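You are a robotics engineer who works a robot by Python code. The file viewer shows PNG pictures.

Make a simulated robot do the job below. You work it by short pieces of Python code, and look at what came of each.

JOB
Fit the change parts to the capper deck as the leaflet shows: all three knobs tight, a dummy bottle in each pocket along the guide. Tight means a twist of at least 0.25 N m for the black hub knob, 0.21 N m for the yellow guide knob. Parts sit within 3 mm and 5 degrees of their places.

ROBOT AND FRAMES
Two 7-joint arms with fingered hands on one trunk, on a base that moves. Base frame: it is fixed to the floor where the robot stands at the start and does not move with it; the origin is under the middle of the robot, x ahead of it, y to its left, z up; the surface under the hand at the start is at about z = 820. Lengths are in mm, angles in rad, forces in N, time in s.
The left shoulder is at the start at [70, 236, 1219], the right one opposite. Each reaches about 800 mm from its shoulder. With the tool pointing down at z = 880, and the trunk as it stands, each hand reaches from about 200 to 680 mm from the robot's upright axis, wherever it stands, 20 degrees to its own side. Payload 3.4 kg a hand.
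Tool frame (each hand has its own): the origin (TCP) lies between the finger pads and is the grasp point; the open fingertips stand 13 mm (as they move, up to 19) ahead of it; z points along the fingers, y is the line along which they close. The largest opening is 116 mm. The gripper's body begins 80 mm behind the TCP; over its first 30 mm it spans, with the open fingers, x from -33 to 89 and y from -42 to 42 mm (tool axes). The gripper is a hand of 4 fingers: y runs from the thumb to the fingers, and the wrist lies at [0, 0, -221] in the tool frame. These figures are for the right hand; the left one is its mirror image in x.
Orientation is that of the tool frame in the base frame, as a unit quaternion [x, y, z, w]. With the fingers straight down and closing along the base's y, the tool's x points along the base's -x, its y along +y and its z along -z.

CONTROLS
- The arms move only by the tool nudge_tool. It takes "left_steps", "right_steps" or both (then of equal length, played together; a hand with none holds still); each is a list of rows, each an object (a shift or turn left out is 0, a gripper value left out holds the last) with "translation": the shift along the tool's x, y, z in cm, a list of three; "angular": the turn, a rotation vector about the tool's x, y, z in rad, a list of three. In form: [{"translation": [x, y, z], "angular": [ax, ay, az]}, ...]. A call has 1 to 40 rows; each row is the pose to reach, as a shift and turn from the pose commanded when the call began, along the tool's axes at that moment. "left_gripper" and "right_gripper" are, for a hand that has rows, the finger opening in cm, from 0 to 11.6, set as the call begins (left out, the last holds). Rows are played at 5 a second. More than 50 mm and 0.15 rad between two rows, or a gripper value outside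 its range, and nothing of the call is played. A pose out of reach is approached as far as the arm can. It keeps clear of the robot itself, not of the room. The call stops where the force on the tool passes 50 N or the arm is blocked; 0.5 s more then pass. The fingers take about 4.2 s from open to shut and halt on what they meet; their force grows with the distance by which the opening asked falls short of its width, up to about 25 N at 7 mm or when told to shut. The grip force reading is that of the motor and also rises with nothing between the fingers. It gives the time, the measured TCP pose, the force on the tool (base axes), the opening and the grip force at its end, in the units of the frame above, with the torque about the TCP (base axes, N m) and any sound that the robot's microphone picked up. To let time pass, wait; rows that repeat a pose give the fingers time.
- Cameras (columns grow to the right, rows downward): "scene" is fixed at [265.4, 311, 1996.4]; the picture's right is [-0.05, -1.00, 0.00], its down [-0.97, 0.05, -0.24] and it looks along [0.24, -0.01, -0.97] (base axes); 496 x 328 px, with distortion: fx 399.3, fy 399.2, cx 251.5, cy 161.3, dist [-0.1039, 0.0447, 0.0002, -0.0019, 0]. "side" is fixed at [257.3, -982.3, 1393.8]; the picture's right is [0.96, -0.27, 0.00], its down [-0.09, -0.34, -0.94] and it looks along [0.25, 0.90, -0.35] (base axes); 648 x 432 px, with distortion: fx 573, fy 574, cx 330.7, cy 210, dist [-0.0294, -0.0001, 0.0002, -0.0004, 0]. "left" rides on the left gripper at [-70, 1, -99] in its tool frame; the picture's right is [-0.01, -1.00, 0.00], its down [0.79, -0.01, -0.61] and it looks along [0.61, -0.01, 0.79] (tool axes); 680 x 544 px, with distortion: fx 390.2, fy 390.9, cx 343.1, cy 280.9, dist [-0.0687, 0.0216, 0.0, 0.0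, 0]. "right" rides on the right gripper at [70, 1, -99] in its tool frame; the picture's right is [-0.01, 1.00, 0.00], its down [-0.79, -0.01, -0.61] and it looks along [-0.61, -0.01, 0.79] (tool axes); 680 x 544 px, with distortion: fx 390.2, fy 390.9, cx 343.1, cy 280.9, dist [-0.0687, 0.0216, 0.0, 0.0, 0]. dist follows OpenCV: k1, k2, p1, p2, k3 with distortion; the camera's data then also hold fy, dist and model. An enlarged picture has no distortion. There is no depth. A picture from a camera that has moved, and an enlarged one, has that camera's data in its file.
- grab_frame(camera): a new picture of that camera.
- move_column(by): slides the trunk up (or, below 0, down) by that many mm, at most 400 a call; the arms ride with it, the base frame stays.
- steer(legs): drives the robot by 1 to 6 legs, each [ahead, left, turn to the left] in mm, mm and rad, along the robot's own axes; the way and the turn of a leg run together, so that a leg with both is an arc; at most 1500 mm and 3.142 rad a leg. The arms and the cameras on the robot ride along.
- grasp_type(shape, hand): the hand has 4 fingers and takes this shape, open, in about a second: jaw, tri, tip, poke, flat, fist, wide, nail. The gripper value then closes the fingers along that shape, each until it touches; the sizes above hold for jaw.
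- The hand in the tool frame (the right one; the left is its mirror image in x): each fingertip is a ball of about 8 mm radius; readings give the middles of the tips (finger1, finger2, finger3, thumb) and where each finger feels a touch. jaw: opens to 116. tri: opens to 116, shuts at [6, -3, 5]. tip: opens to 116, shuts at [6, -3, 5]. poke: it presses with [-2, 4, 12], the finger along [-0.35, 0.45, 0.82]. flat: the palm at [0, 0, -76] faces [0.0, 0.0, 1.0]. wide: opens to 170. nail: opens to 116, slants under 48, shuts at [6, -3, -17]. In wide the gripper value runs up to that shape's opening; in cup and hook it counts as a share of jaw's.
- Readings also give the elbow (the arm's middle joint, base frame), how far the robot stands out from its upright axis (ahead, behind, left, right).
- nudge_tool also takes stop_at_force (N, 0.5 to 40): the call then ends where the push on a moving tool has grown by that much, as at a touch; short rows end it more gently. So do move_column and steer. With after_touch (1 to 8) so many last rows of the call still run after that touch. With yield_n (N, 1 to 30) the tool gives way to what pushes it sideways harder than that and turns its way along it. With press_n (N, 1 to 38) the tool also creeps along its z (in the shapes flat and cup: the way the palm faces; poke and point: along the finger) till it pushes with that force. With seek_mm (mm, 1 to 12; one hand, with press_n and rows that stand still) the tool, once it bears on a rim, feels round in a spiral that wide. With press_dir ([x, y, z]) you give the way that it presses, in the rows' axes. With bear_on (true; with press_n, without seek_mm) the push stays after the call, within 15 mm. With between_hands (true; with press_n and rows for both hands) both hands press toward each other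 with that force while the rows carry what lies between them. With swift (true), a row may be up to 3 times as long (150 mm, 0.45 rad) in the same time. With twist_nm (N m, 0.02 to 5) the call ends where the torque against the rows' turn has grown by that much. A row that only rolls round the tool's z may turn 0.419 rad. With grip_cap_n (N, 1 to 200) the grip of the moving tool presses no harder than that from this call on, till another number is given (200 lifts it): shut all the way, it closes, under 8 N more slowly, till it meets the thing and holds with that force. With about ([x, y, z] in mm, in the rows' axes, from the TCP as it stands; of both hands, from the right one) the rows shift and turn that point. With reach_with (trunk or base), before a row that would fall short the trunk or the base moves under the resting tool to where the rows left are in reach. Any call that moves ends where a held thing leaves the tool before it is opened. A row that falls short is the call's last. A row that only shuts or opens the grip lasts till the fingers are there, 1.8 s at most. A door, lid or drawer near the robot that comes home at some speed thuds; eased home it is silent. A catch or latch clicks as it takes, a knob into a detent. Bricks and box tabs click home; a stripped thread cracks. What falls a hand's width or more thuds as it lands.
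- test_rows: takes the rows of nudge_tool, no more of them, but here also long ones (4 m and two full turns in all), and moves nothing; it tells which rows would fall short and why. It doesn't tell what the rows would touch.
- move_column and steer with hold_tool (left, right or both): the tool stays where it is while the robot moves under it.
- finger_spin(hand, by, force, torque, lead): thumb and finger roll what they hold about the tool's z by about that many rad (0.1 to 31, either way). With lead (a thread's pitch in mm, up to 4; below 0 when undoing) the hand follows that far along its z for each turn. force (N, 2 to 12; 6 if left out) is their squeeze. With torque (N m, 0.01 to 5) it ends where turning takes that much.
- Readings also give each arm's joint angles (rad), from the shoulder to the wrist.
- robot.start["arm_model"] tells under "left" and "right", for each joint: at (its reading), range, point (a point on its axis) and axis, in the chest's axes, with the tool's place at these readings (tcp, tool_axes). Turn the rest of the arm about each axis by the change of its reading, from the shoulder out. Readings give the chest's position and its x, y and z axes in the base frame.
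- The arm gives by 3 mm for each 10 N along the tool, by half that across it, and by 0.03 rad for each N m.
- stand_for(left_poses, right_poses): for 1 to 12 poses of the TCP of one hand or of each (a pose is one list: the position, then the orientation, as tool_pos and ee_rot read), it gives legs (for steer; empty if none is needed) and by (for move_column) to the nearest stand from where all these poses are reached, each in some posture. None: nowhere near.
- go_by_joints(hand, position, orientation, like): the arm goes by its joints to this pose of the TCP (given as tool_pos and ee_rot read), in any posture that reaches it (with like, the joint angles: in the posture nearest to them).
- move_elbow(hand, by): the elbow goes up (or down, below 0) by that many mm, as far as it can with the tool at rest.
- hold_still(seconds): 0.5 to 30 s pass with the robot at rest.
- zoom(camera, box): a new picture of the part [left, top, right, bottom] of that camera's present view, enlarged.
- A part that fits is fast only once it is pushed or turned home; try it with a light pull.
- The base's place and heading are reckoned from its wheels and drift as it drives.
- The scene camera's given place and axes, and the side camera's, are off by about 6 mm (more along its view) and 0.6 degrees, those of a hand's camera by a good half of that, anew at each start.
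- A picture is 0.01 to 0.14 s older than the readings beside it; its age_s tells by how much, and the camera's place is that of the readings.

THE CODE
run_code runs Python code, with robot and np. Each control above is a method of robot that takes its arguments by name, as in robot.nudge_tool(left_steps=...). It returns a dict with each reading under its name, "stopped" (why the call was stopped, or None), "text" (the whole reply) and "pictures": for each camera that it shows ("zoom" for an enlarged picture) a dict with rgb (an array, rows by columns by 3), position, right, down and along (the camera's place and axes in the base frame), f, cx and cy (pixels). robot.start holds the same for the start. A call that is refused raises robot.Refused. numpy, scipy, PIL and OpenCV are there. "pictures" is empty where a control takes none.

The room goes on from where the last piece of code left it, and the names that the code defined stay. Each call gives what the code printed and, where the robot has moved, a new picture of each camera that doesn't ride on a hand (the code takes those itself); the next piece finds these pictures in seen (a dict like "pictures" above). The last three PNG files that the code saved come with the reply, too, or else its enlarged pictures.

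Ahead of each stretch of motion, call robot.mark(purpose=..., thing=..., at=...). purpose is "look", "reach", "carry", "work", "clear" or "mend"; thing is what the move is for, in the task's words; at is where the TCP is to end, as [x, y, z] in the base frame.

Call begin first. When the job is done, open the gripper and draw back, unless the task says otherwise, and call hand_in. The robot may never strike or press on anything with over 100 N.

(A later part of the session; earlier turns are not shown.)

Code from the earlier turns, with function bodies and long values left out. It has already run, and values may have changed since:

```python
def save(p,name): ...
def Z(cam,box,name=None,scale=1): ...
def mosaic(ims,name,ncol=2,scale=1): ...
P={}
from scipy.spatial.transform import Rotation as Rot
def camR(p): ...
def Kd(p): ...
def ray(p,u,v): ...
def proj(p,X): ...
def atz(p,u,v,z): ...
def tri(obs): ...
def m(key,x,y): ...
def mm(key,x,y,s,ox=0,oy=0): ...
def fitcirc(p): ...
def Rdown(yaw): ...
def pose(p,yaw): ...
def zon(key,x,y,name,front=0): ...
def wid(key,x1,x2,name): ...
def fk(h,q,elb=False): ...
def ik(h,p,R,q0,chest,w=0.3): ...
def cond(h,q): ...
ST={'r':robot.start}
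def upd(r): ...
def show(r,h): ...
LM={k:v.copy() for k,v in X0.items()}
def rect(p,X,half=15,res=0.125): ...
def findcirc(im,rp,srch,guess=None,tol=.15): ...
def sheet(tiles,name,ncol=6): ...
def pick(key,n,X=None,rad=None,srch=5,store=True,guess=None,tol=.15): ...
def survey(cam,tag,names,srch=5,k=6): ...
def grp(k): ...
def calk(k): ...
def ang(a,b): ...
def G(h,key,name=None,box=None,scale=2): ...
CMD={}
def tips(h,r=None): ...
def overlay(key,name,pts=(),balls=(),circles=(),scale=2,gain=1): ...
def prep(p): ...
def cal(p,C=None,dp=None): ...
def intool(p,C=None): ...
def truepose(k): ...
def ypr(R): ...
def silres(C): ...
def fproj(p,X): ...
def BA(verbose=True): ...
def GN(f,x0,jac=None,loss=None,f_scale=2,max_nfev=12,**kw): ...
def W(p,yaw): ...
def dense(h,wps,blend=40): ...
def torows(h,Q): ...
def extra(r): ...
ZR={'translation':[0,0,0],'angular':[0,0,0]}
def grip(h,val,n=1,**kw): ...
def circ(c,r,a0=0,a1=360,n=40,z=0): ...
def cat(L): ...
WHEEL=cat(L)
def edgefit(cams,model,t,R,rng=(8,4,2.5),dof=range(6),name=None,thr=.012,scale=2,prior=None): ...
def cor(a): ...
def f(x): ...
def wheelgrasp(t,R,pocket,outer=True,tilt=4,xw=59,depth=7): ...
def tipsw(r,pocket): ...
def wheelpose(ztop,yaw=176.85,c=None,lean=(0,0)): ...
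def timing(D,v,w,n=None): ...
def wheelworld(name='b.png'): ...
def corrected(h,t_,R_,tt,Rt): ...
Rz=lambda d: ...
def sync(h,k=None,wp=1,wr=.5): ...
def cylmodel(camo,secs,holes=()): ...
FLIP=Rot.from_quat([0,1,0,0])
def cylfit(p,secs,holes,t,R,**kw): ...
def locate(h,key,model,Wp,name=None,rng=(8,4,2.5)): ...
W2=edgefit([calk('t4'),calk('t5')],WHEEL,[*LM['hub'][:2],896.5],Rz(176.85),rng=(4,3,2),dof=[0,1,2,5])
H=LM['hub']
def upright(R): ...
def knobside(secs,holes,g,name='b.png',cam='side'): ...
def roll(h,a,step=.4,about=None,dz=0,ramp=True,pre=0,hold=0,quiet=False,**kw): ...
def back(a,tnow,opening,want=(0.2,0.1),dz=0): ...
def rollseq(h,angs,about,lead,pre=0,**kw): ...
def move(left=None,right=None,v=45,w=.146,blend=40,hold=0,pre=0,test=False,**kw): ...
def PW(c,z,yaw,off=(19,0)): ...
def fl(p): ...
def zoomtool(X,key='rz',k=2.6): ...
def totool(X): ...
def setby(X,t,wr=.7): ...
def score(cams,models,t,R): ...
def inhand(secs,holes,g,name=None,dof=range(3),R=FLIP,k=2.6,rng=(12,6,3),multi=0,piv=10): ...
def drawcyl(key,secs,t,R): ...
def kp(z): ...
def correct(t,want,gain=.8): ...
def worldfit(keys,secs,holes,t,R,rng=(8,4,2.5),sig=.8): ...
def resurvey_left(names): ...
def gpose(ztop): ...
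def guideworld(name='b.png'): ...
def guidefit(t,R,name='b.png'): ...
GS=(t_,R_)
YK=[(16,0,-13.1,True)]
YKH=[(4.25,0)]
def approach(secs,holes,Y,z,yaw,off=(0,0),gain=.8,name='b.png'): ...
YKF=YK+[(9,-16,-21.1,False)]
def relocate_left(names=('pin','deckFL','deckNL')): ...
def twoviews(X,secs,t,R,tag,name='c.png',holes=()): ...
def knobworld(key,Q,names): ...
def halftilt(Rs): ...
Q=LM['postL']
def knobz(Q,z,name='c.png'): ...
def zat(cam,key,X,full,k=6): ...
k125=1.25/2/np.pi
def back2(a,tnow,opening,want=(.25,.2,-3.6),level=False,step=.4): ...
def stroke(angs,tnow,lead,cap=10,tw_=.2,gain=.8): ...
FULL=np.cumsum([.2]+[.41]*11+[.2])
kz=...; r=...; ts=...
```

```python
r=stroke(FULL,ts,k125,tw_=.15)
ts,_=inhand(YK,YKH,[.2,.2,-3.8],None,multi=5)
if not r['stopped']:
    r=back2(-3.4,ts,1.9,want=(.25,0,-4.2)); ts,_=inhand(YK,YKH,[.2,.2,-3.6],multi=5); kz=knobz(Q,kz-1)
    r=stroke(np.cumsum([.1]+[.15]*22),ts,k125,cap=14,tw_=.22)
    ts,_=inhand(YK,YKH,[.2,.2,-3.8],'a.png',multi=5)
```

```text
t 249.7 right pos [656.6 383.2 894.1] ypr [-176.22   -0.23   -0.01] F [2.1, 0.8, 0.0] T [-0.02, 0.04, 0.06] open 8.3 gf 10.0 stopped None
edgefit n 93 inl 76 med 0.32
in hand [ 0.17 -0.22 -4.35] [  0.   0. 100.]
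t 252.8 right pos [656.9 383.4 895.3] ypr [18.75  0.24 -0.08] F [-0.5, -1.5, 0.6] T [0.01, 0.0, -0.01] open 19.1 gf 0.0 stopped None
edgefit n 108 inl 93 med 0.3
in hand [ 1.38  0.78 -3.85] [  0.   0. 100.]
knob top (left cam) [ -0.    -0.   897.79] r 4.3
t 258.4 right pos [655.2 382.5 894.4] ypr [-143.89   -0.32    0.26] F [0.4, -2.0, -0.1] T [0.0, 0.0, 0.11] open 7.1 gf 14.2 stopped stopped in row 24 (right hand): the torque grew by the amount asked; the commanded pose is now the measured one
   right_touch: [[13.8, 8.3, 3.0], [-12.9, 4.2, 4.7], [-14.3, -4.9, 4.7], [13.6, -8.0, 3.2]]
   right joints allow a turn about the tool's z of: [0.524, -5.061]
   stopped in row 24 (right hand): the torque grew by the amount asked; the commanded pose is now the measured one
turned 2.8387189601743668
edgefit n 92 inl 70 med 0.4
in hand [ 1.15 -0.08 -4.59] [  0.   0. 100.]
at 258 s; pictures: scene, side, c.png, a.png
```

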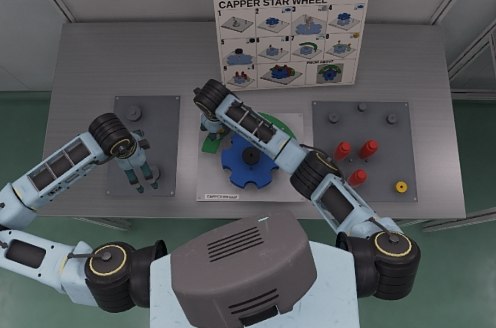

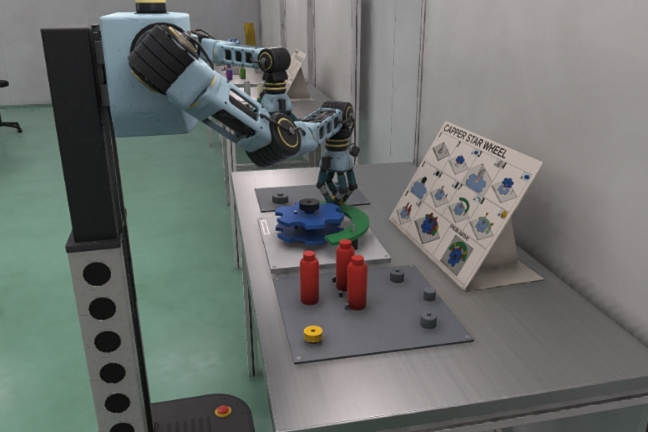

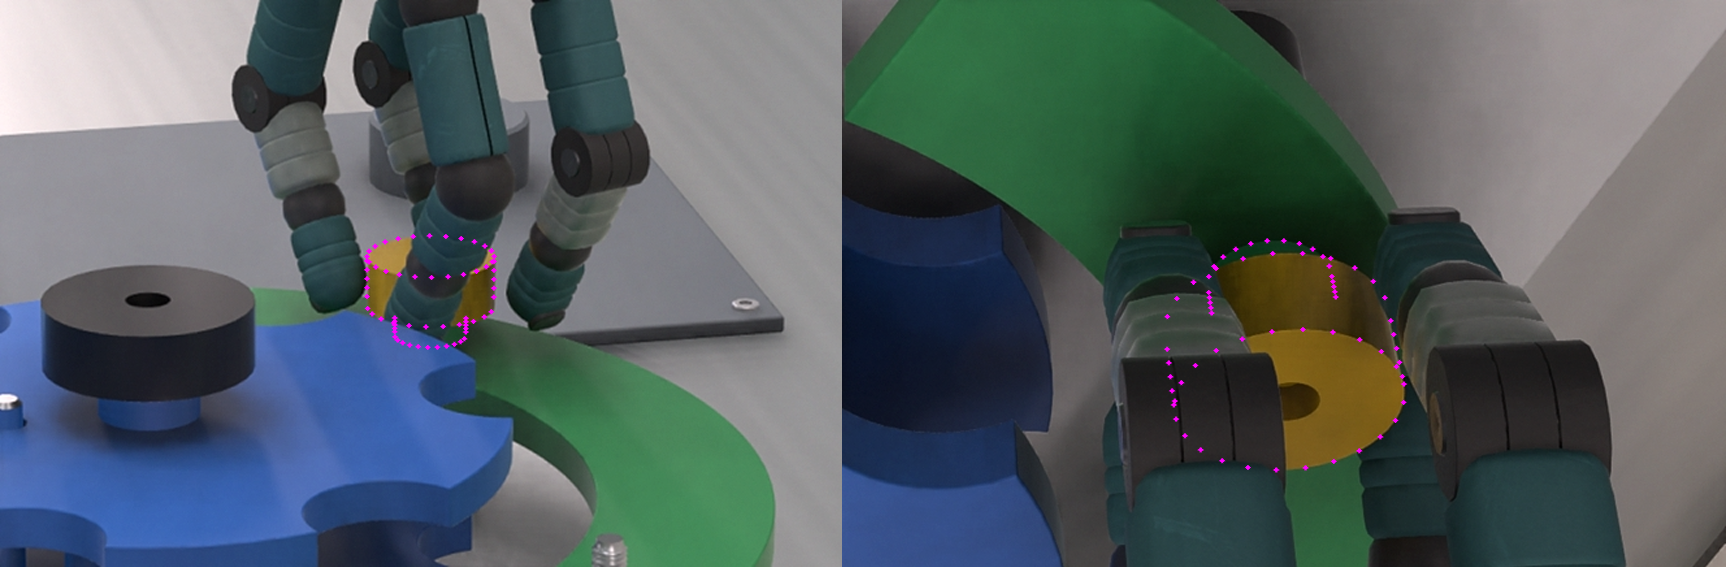

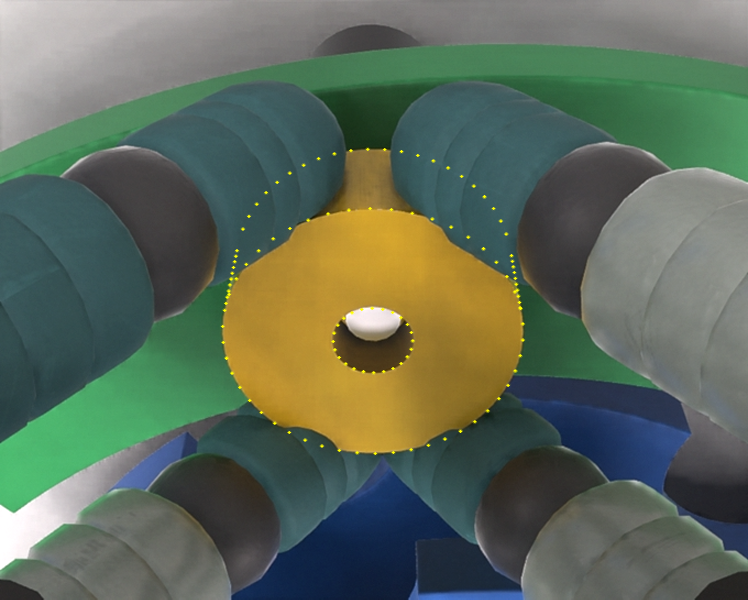

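```python
r=rollseq('right',[.02,.05,.08,.11,.14],[.7,0,0],0,twist_nm=.3)
```

```text
t 260.0 right pos [655.3 382.2 894.2] ypr [-151.76   -0.03    0.11] F [1.1, -0.5, 0.5] T [0.0, 0.01, 0.3] open 8.0 gf 14.2 stopped None
   right_touch: [[13.6, 7.1, 3.0], [-13.4, 4.7, 3.6], [-14.4, -5.5, 3.2], [15.1, -8.0, 2.9]]
   right joints allow a turn about the tool's z of: [0.349, -5.236]
at 260 s; pictures: scene, side
```

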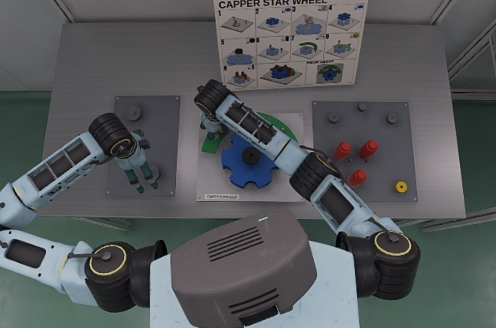

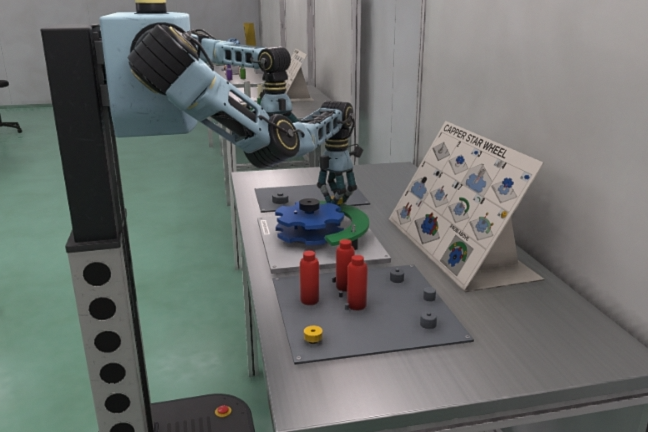

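```python
r=rollseq('right',[.02,.04,.06],[.7,0,0],0,twist_nm=.2)
assert r['right_wrist_torque'][2]>.27
ts,_=inhand(YK,YKH,ts,None,multi=5); setby([*Q[:2],897.25],ts,.9); p,R=CMD['right']; Y=LM['y2'].copy()
robot.mark(purpose='reach',thing='yellow guide knob',at=[float(Y[0]),float(Y[1]),843.7])
r=move(right=[(np.r_[p[:2],930],R),W([p[0],p[1],968],-148),W([Y[0],Y[1],962],-20),W([Y[0],Y[1],868],0)],pre=1,right_gripper=2.2,blend=25)
kz=knobz(Q,897.3)
ts=approach(YK,YKH,Y,844.2,0)
```

```text
t 260.9 right pos [655.3 382.1 894.2] ypr [-155.18   -0.3     0.29] F [-0.6, -0.4, -0.8] T [0.01, 0.02, 0.33] open 8.0 gf 14.5 stopped None
   right_touch: [[13.8, 6.4, 3.1], [-14.5, 5.2, 4.1], [-14.3, -4.7, 3.0], [15.2, -8.3, 2.3]]
   right joints allow a turn about the tool's z of: [0.349, -5.236]
edgefit n 89 inl 72 med 0.36
in hand [ 1.13 -0.65 -4.89] [  0.   0. 100.]
t 266.8 right pos [ 460.  -142.9  867.9] ypr [-0.46  0.    0.34] F [-0.1, 0.0, 0.1] T [-0.02, 0.03, 0.06] open 21.6 gf 0.1 stopped None
   right joints allow a turn about the tool's z of: [4.189, -1.745]
knob top (left cam) [  0.56   0.29 896.51] r 4.3
edgefit n 106 inl 94 med 0.2
in hand [-3.12  0.49 20.15] [  0.   0. 100.]
err [3.12 0.49 0.73]
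t 269.2 right pos [ 461.7 -140.4  843.3] ypr [-0.46  0.    0.34] F [-0.4, 0.2, -0.2] T [-0.02, 0.03, 0.06] open 21.6 gf 0.1 stopped None
   right joints allow a turn about the tool's z of: [4.014, -1.745]
edgefit n 114 inl 103 med 0.29
in hand [-1.06 -1.14 -3.78] [  0.   0. 100.]
at 269 s; pictures: scene, side, c.png, b.png
```

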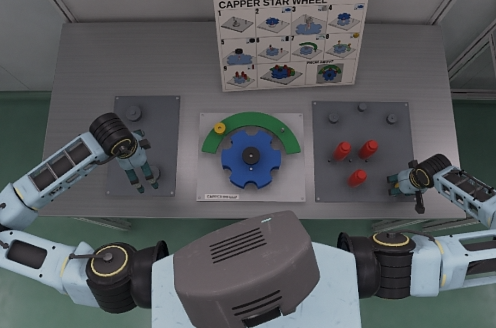

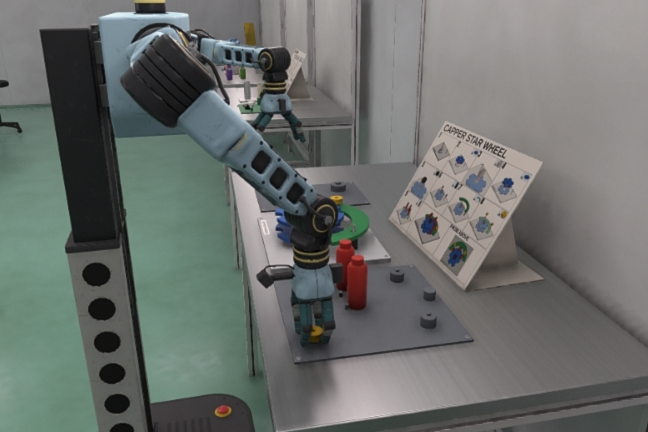

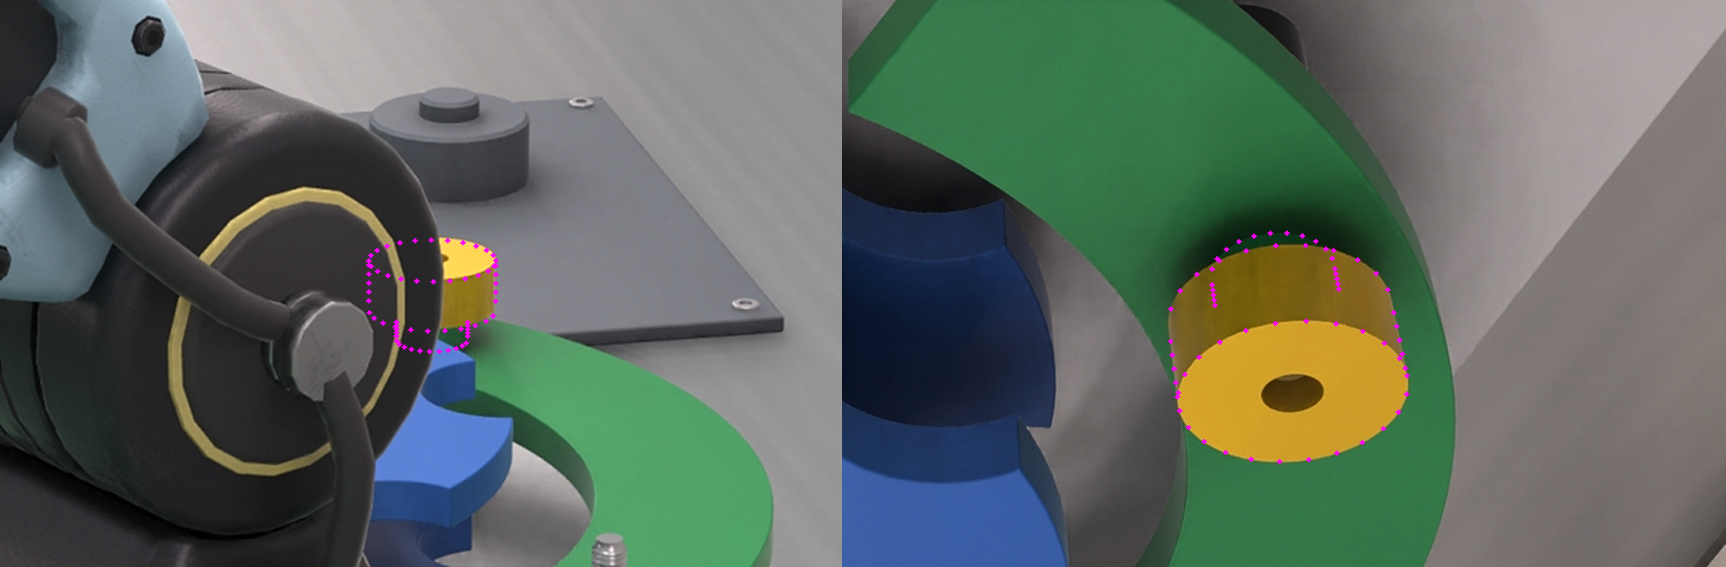

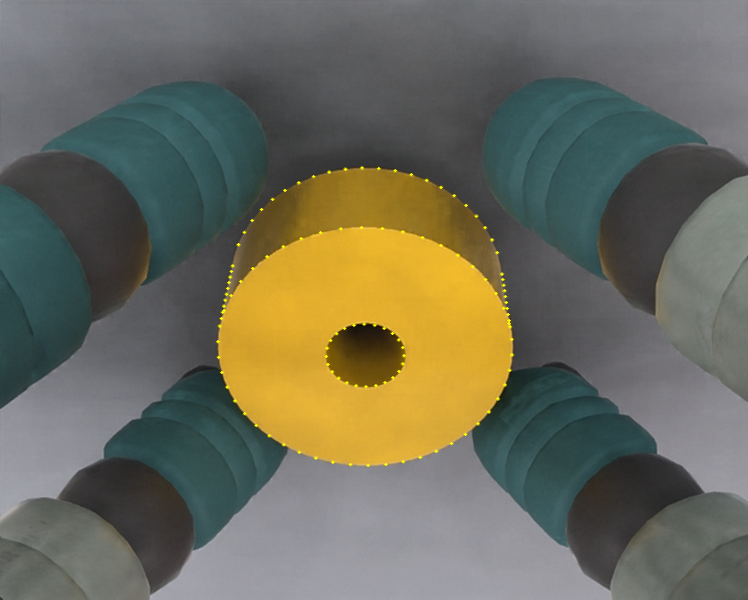

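```python
p,R=CMD['right']
r=move(right=[(p+R.apply([-1.0,-1.0,0]),R)],hold=5,right_gripper=0.0,grip_cap_n=10)
ts,Rs=inhand(YK,YKH,[.2,0,-4.5],None,dof=range(5),multi=10)
CMD['right']=(Y+[0,0,.5]-R.apply(ts),R); sync('right',wp=0,wr=.5)
Q=LM['postR']; p,R=CMD['right']
robot.mark(purpose='carry',thing='yellow guide knob',at=[float(Q[0]),float(Q[1]),898])
r=move(right=[W([p[0],p[1],975],15),W([Q[0],Q[1],965],110),W([Q[0],Q[1],914],110)],v=38,blend=22)
ts,Rs=inhand(YK,YKH,ts,'b.png',dof=range(5),R=Rs,multi=8)
G('right','r16','a.png',scale=1.2); o,Rt=truepose('r16'); tag,T=relocate_left(); BA(False)
zat('side','t4',Q+[0,0,10],P['t0'],8); zat('left',tag+'_s',Q+[0,0,0],P[tag],6); twoviews(Q,YKF,o+Rt.apply(ts),Rt*Rs,tag)
```

```text
t 270.5 right pos [ 463.1 -141.9  843.5] ypr [-0.46  0.    0.34] F [0.2, 0.0, -0.8] T [-0.03, 0.0, 0.0] open 3.5 gf 6.8 stopped None
   left_mean force: [-0.23, 0.03, -0.06]
   right_mean force: [-0.11, 0.05, 0.42]
   right_touch: [[14.3, 5.4, 5.5], [-14.4, 7.5, 3.6], [-14.1, -7.0, 3.6], [15.4, -3.9, 4.3]]
   right joints allow a turn about the tool's z of: [4.014, -1.745]
edgefit n 96 inl 77 med 0.37
in hand [-0.24  0.65 -3.58] [ 0.57 -2.24 99.97]
t 275.6 right pos [645.7 204.  913.2] ypr [110.36   0.41  -0.01] F [0.0, 0.8, -0.6] T [0.01, 0.02, 0.02] open 4.0 gf 10.5 stopped None
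   right_touch: [[13.7, 5.8, 4.1], [-13.6, 7.7, 3.9], [-14.1, -7.4, 4.3], [15.1, -4.4, 2.9]]
   right joints allow a turn about the tool's z of: [5.411, -0.524]
edgefit n 83 inl 70 med 0.33
in hand [-0.06  0.16 -3.89] [ 0.7  -1.27 99.99]
rms 0.57 [('r0b', 'b3', 2.7), ('D1_b3', 'b3', 1.7), ('s1', 'postR', 1.4)]
at 276 s; pictures: scene, side, b.png, a.png, c.png
```

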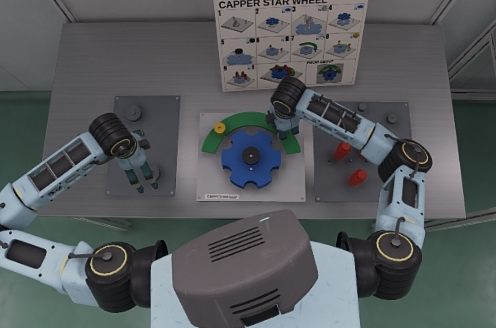

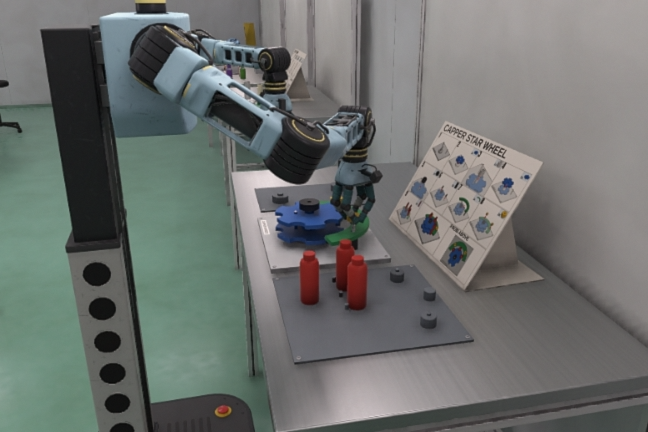

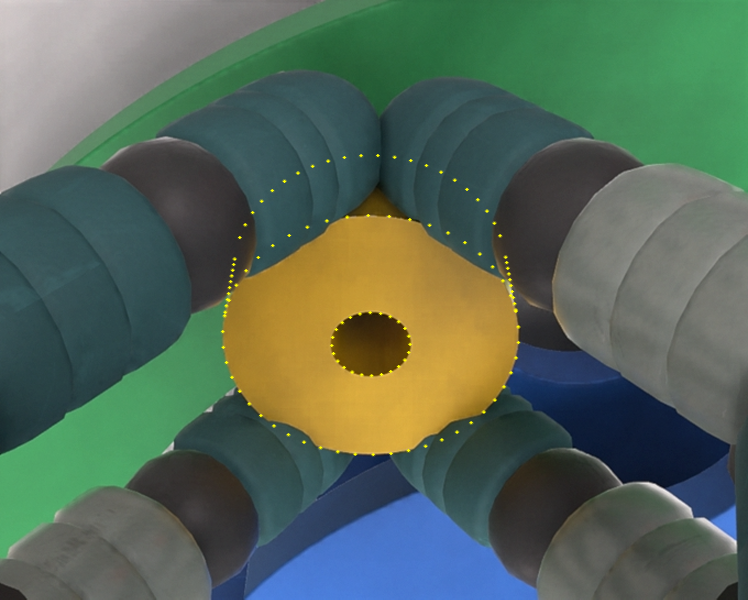

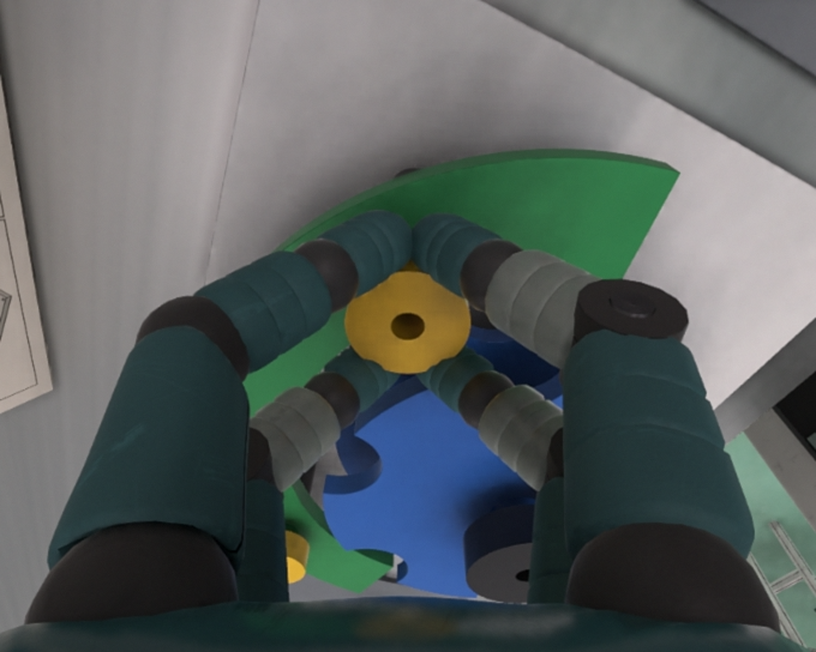

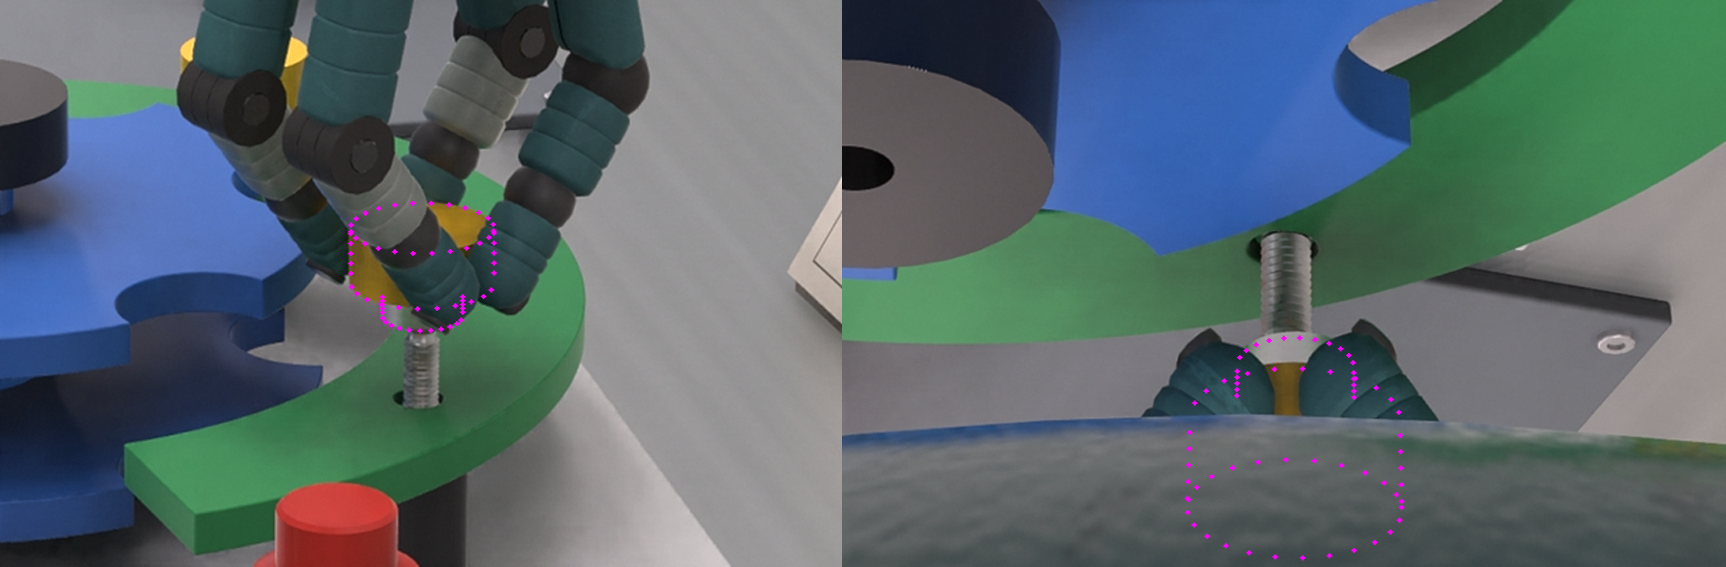

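```python
tt=worldfit(['t4',tag+'_s'],YKF,[],o+Rt.apply(ts),Rt*Rs,sig=1.0); print('reading',o+Rt.apply(ts)-Q,'worldfit',tt-Q)
G('side','t4',box=[272,185,380,257]); G('scene','t5',box=[192,106,322,191]); zat('left',tag+'_w',[610,320,885],P[tag],2); cams=[calk('t4'),calk('t5'),calk(tag+'_w')]
GUIDE=cat([circ((0,0),105.1,-77,77,70),circ((0,0),146.7,-78,78,80)]+[(np.linspace([21.2,s*106,0],[25,s*141,0],12),np.tile([.1,s*1.,0],(12,1))) for s in(-1,1)])
GS=edgefit(cams,GUIDE,*GS,rng=(4,3,2),dof=[0,1,2,5],name='b.png',scale=1); print(GS[0],GS[1].as_euler('ZYX',degrees=True))
W2=edgefit(cams,WHEEL,*W2,rng=(5,3,2),dof=[0,1,2,5]); print(W2[0],W2[1].as_euler('ZYX',degrees=True))
DECK=cat([(GS[1].apply(GUIDE[0])+GS[0],GS[1].apply(GUIDE[1])),(W2[1].apply(WHEEL[0][64:])+W2[0],W2[1].apply(WHEEL[1][64:])),circ(H[:2],25,z=924.25),circ(LM['postL'][:2],16,z=897.25,n=24)])
def locate2(key,name=None):
    o,Rt=truepose(key); t,Qr=edgefit([intool(P[key])],(DECK[0]-o,DECK[1]),[0,0,0],Rt.inv(),dof=[0,1,2],rng=(8,5,3,2),name=name,scale=1.3); return o-Rt.apply(t),Rt
o3,_=locate2('r16','a.png'); print('handcam',o3+Rt.apply(ts)-Q)
```

```text
reading [ 0.59  2.04 23.7 ] worldfit [ 0.6   3.44 23.41]
edgefit n 370 inl 301 med 0.34
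[562.17 298.57 876.35] [-3.98  0.12 -0.01]
edgefit n 602 inl 492 med 0.3
[562.44 298.23 896.22] [176.19   0.     0.  ]
edgefit n 247 inl 182 med 0.41
handcam [ 0.28  3.57 23.43]
at 276 s; pictures: b.png, a.png
```

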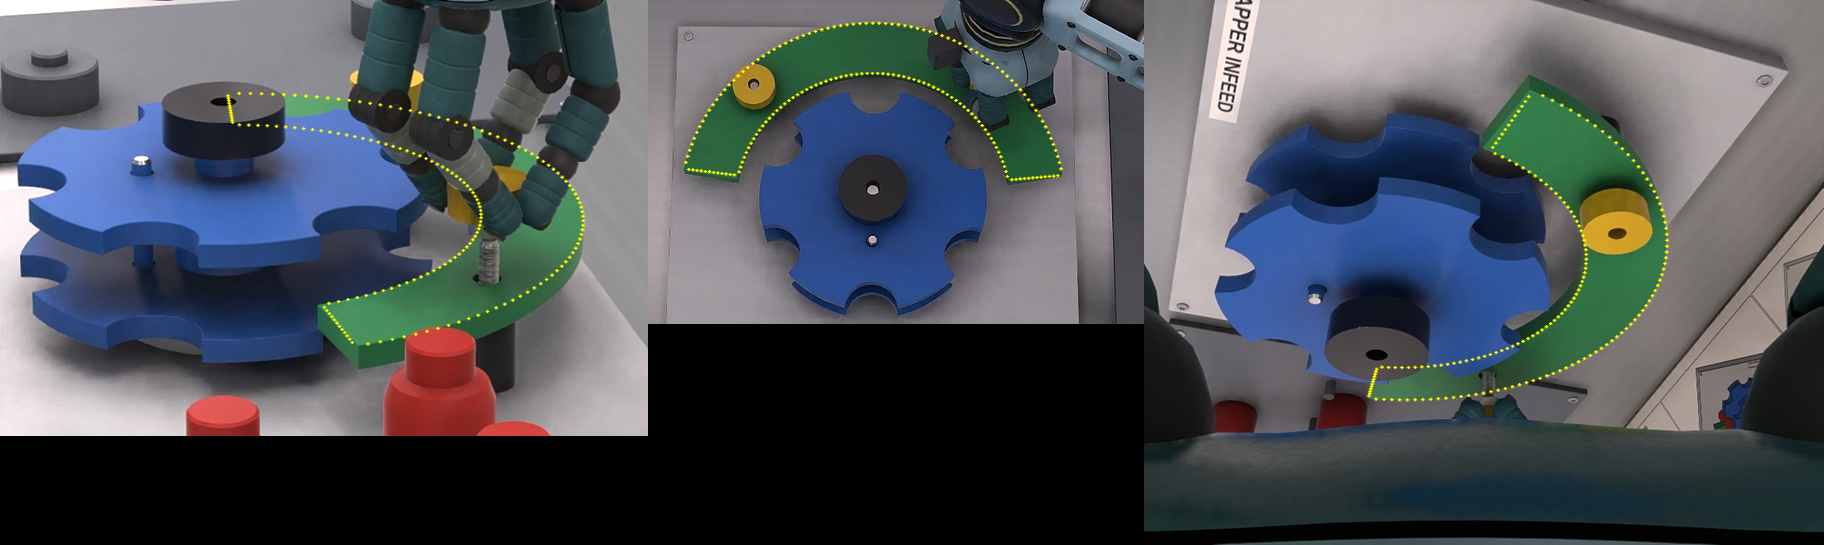

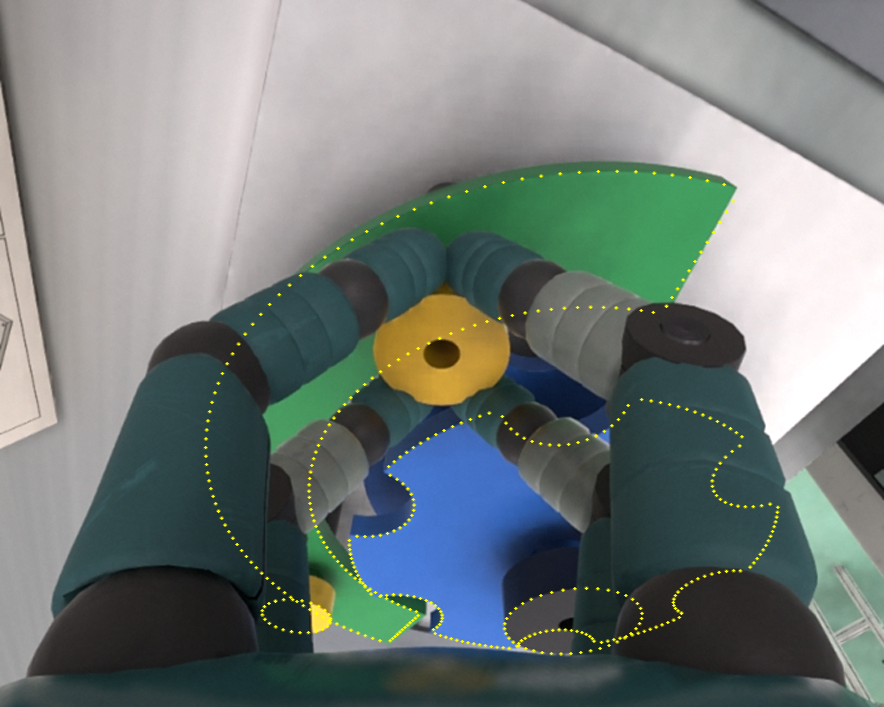

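```python
Rh=halftilt(Rs); CMD['right']=(o3+[.15,-.25,0],Rt); Rk=upright(Rt*Rh)*Rt; bt=ts+Rh.apply([0,0,-21.1])
r=move(right=[kp(894.5)],v=4)
G('right','r17'); o3,Rt=locate2('r17'); e=o3+Rt.apply(bt)-Q; print('bottom',e)
assert np.linalg.norm(e[:2])<1.8
CMD['right']=(CMD['right'][0]+[.8*e[0],.8*e[1],e[2]-1.4],Rk)
r=move(right=[kp(893.5),kp(878)],v=2,blend=.5,stop_at_force=3)
ts,Rs=inhand(YK,YKH,ts,'b.png',dof=range(5),R=Rs,multi=8)
def knobzs(z,name='c.png'):
    X=np.r_[Q[:2],z]; zat('side','t4',X-[0,0,8],P['t0'],8)
    t,_=cylfit(calk('t4'),YK,YKH,X,Rot.identity(),rng=(5,3,2),dof=[2],name=name,scale=1.3); print('knob top',t[2]); return t[2]
kz=knobzs(r['right_tool_pos'][2]-ts[2])
```

```text
t 276.5 right pos [645.7 201.6 912.2] ypr [110.11  -0.28   0.2 ] F [0.4, -0.3, -0.4] T [-0.01, -0.02, 0.01] open 4.0 gf 9.4 stopped None
   right_touch: [[14.4, 6.0, 3.0], [-14.4, 7.2, 4.1], [-14.4, -6.7, 3.3], [14.9, -3.5, 2.9]]
   right joints allow a turn about the tool's z of: [5.411, -0.524]
edgefit n 238 inl 171 med 0.41
bottom [-0.38  0.48  1.17]
t 279.2 right pos [644.3 200.5 898.8] ypr [110.11  -0.28   0.2 ] F [0.7, 0.2, 2.7] T [0.03, -0.01, 0.0] open 4.2 gf 10.3 stopped stopped in row 11 (right hand): the force on the tool changed by as much as was asked; the commanded pose now lies on the row's line, as far along as the tool got
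   right_touch: [[14.4, 3.6, 3.9], [-14.2, 6.9, 3.8], [-14.1, -6.8, 4.3], [15.0, -4.5, 2.2]]
   right joints allow a turn about the tool's z of: [5.411, -0.524]
   stopped in row 11 (right hand): the force on the tool changed by as much as was asked; the commanded pose now lies on the row's line, as far along as the tool got
edgefit n 89 inl 72 med 0.35
in hand [-0.06  0.05 -4.04] [ -0.11  -0.22 100.  ]
edgefit n 73 inl 49 med 0.5
knob top 902.615527296173
at 279 s; pictures: scene, side, b.png, c.png
```

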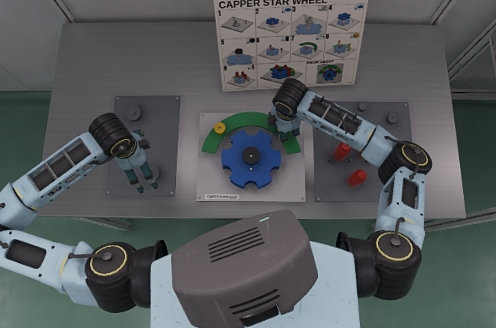

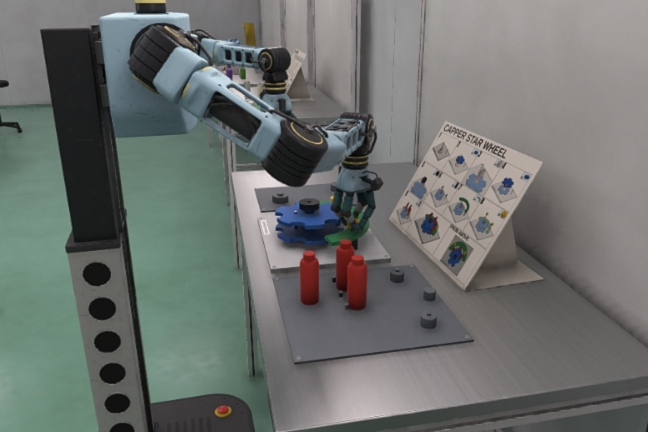

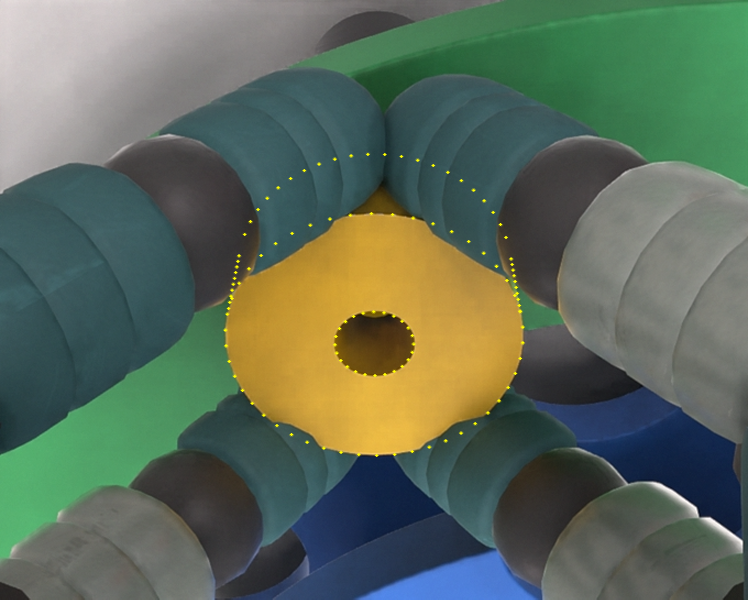

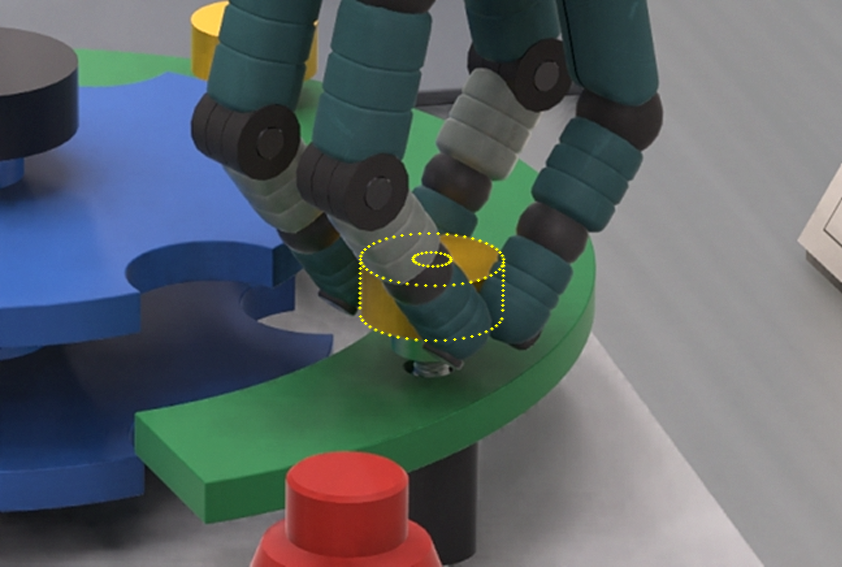

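```python
robot.mark(purpose='work',thing='yellow guide knob',at=[float(Q[0]),float(Q[1]),894])
r=roll('right',4.9,about=[0,0,0],press_n=2,twist_nm=.25,quiet=True); print(r['right_joint angles'],r['right_elbow'])
ts,_=inhand(YK,YKH,ts,None,multi=6); kz0=kz; kz=knobzs(kz-.9)
if kz<kz0-.5 and not r['stopped']:
    r=back2(-4.9,ts,1.9,want=(.25,0,-4.2)); ts,_=inhand(YK,YKH,[.2,.2,-3.6],multi=5); kz=knobzs(kz)
```

```text
t 282.6 right pos [645.5 200.8 898.5] ypr [-170.94   -0.19   -0.47] F [0.0, 2.6, 2.2] T [0.01, 0.03, 0.02] open 4.5 gf 9.7 stopped None
[0.344, -0.038, -0.363, 1.602, 0.099, -1.936, 1.794] [370.0, 90.0, 1037.0]
edgefit n 83 inl 60 med 0.35
in hand [ 0.06 -0.41 -4.26] [  0.   0. 100.]
edgefit n 81 inl 41 med 0.78
knob top 901.4957523619158
t 286.8 right pos [644.5 202.1 897.7] ypr [110.2   -0.27   0.61] F [1.2, -0.4, 0.2] T [0.0, -0.03, 0.02] open 18.8 gf 0.1 stopped None
edgefit n 111 inl 95 med 0.29
in hand [ 0.54  0.12 -4.52] [  0.   0. 100.]
edgefit n 94 inl 75 med 0.4
knob top 901.6176760037796
at 287 s; pictures: scene, side, c.png
```

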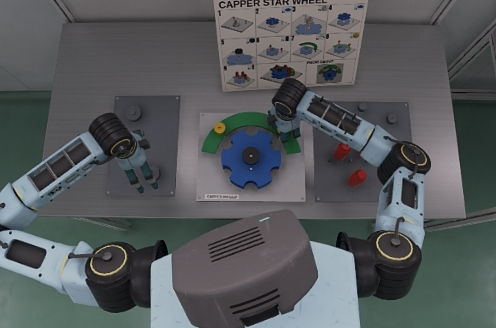

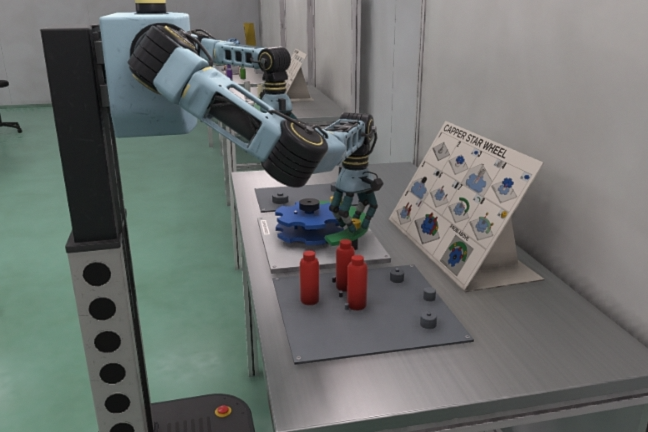

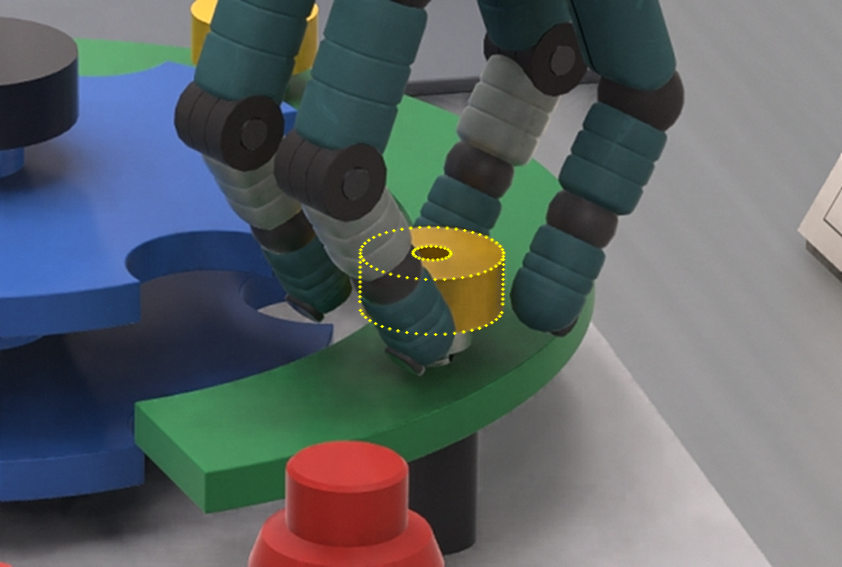

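```python
for i in range(4):
    r=stroke(FULL,ts,k125,tw_=.2 if i<3 else .15)
    ts,_=inhand(YK,YKH,[.2,.2,-4.2],None,multi=5)
    if r['stopped']: break
    r=back2(-FULL[-1] if i<3 else -3.8,ts,1.9,want=(.25,0,-3.8)); ts,_=inhand(YK,YKH,[.2,.2,-3.8],'a.png',multi=5); kz0=kz; kz=knobzs(kz-1)
    if r['stopped'] or kz>kz0-.6 or np.linalg.norm(ts[:2])>2.5: print('check'); break
```

```text
t 291.4 right pos [645.4 200.4 895.7] ypr [-171.39   -0.55   -0.39] F [-0.8, 0.4, -0.4] T [-0.01, 0.01, 0.01] open 6.9 gf 9.9 stopped None
edgefit n 93 inl 77 med 0.38
in hand [ 0.43 -0.21 -4.89] [  0.   0. 100.]
t 295.7 right pos [644.4 202.9 898.1] ypr [109.79  -0.12   0.23] F [0.0, -0.8, -0.1] T [0.02, -0.03, 0.02] open 19.6 gf 0.0 stopped None
edgefit n 108 inl 97 med 0.21
in hand [ 1.08  0.74 -3.07] [  0.   0. 100.]
edgefit n 87 inl 70 med 0.38
knob top 900.6472018120367
t 300.3 right pos [643.9 201.  896.1] ypr [-171.4     0.02   -0.23] F [-1.9, 1.2, 0.4] T [0.03, -0.01, 0.03] open 9.4 gf 7.0 stopped None
edgefit n 90 inl 81 med 0.31
in hand [ 1.33 -0.19 -4.14] [  0.   0. 100.]
t 304.6 right pos [644.2 201.6 897.2] ypr [110.2   -0.15   0.38] F [0.6, -0.1, -1.0] T [0.0, -0.01, -0.01] open 19.2 gf 0.0 stopped None
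edgefit n 112 inl 91 med 0.3
in hand [ 0.55  1.02 -2.98] [  0.   0. 100.]
edgefit n 87 inl 59 med 0.46
knob top 899.6515722000272
t 309.2 right pos [644.  201.2 895.2] ypr [-171.39   -0.32   -0.37] F [-1.0, 1.3, 0.4] T [-0.03, -0.04, 0.02] open 7.5 gf 6.9 stopped None
edgefit n 90 inl 59 med 0.45
in hand [ 0.46 -0.35 -3.19] [  0.   0. 100.]
t 313.5 right pos [646.  202.5 896.3] ypr [109.95  -0.24   0.45] F [0.6, -0.9, -0.7] T [-0.01, 0.01, 0.04] open 20.1 gf 0.1 stopped None
edgefit n 107 inl 84 med 0.28
in hand [ 1.09  1.25 -3.26] [  0.   0. 100.]
edgefit n 83 inl 68 med 0.41
knob top 898.6911446376621
t 317.5 right pos [645.3 200.5 893.1] ypr [-171.51   -0.35    0.09] F [-1.2, -1.1, 0.6] T [-0.01, 0.03, 0.02] open 9.6 gf 7.1 stopped None
edgefit n 86 inl 66 med 0.31
in hand [ 0.22 -0.54 -4.08] [  0.   0. 100.]
t 321.1 right pos [646.7 201.4 894.5] ypr [46.52  0.27  0.24] F [-0.5, 0.0, -0.5] T [-0.01, 0.02, 0.02] open 19.4 gf 0.2 stopped None
edgefit n 107 inl 93 med 0.23
in hand [ 0.76  0.9  -3.08] [  0.   0. 100.]
edgefit n 93 inl 69 med 0.3
knob top 897.7416301404268
at 321 s; pictures: scene, side, a.png, c.png
```

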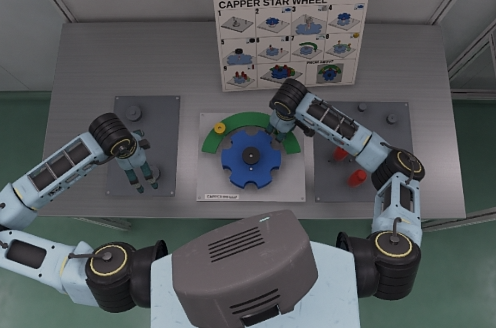

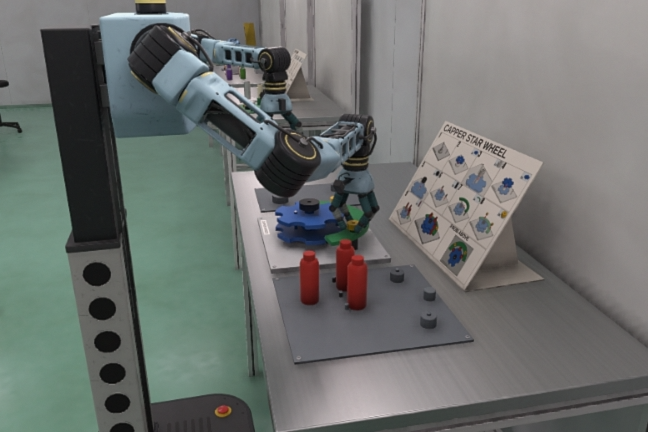

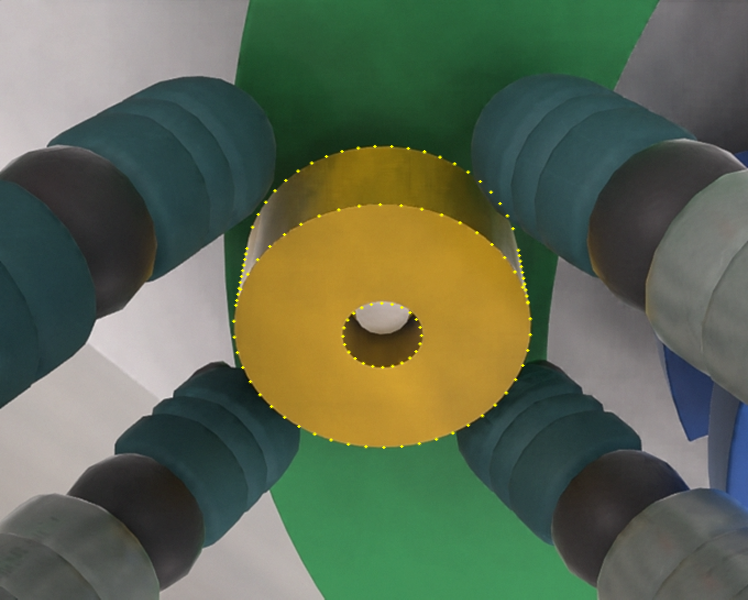

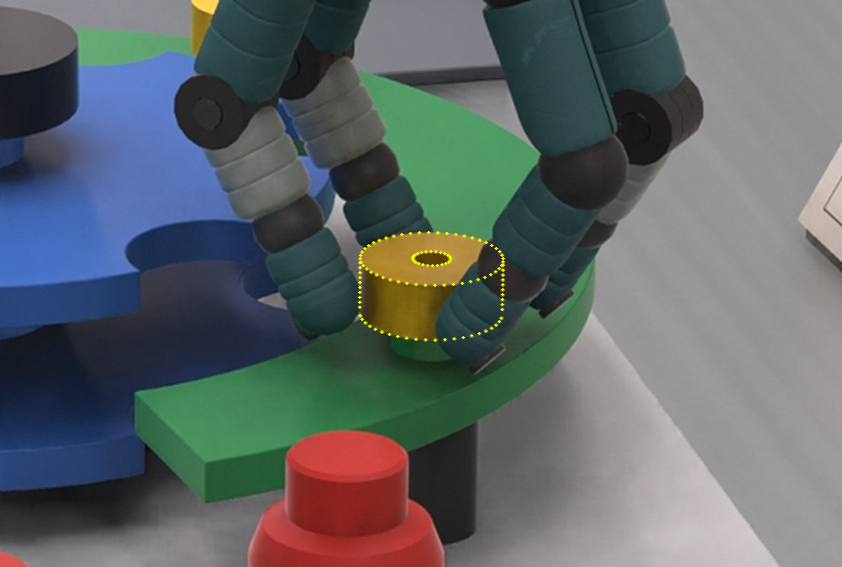

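```python
r=stroke(np.cumsum([.15,.3,.3,.3,.2]+[.15]*16),ts,k125,cap=14,tw_=.22)
if r['stopped']:
    r=rollseq('right',[.02,.05,.08,.11,.14],[.4,0,0],0,twist_nm=.3)
ts,_=inhand(YK,YKH,[.2,.2,-3.8],'a.png',multi=5); kz=knobzs(897.25)
```

```text
t 325.6 right pos [646.2 201.8 893.8] ypr [-77.41   0.16  -0.72] F [-0.4, -0.4, -0.3] T [0.0, 0.0, 0.13] open 6.7 gf 13.6 stopped stopped in row 16 (right hand): the torque grew by the amount asked; the commanded pose is now the measured one
   right_touch: [[13.9, 6.3, 3.9], [-14.1, 6.1, 2.4], [-13.4, -6.1, 3.1], [15.7, -5.9, 2.9]]
   right joints allow a turn about the tool's z of: [2.269, -3.84]
   stopped in row 16 (right hand): the torque grew by the amount asked; the commanded pose is now the measured one
turned 2.1629556918832638
t 327.2 right pos [646.2 201.7 893.5] ypr [-84.9    0.26  -0.39] F [0.3, 0.9, 0.7] T [0.03, -0.02, 0.31] open 6.7 gf 14.1 stopped None
   right_touch: [[14.2, 6.4, 2.5], [-13.4, 6.6, 2.9], [-14.3, -4.8, 3.0], [15.3, -5.5, 2.3]]
   right joints allow a turn about the tool's z of: [2.094, -4.014]
edgefit n 90 inl 62 med 0.42
in hand [ 0.92 -0.25 -4.88] [  0.   0. 100.]
edgefit n 72 inl 47 med 0.39
knob top 897.3731334112914
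at 327 s; pictures: scene, side, a.png, c.png
```

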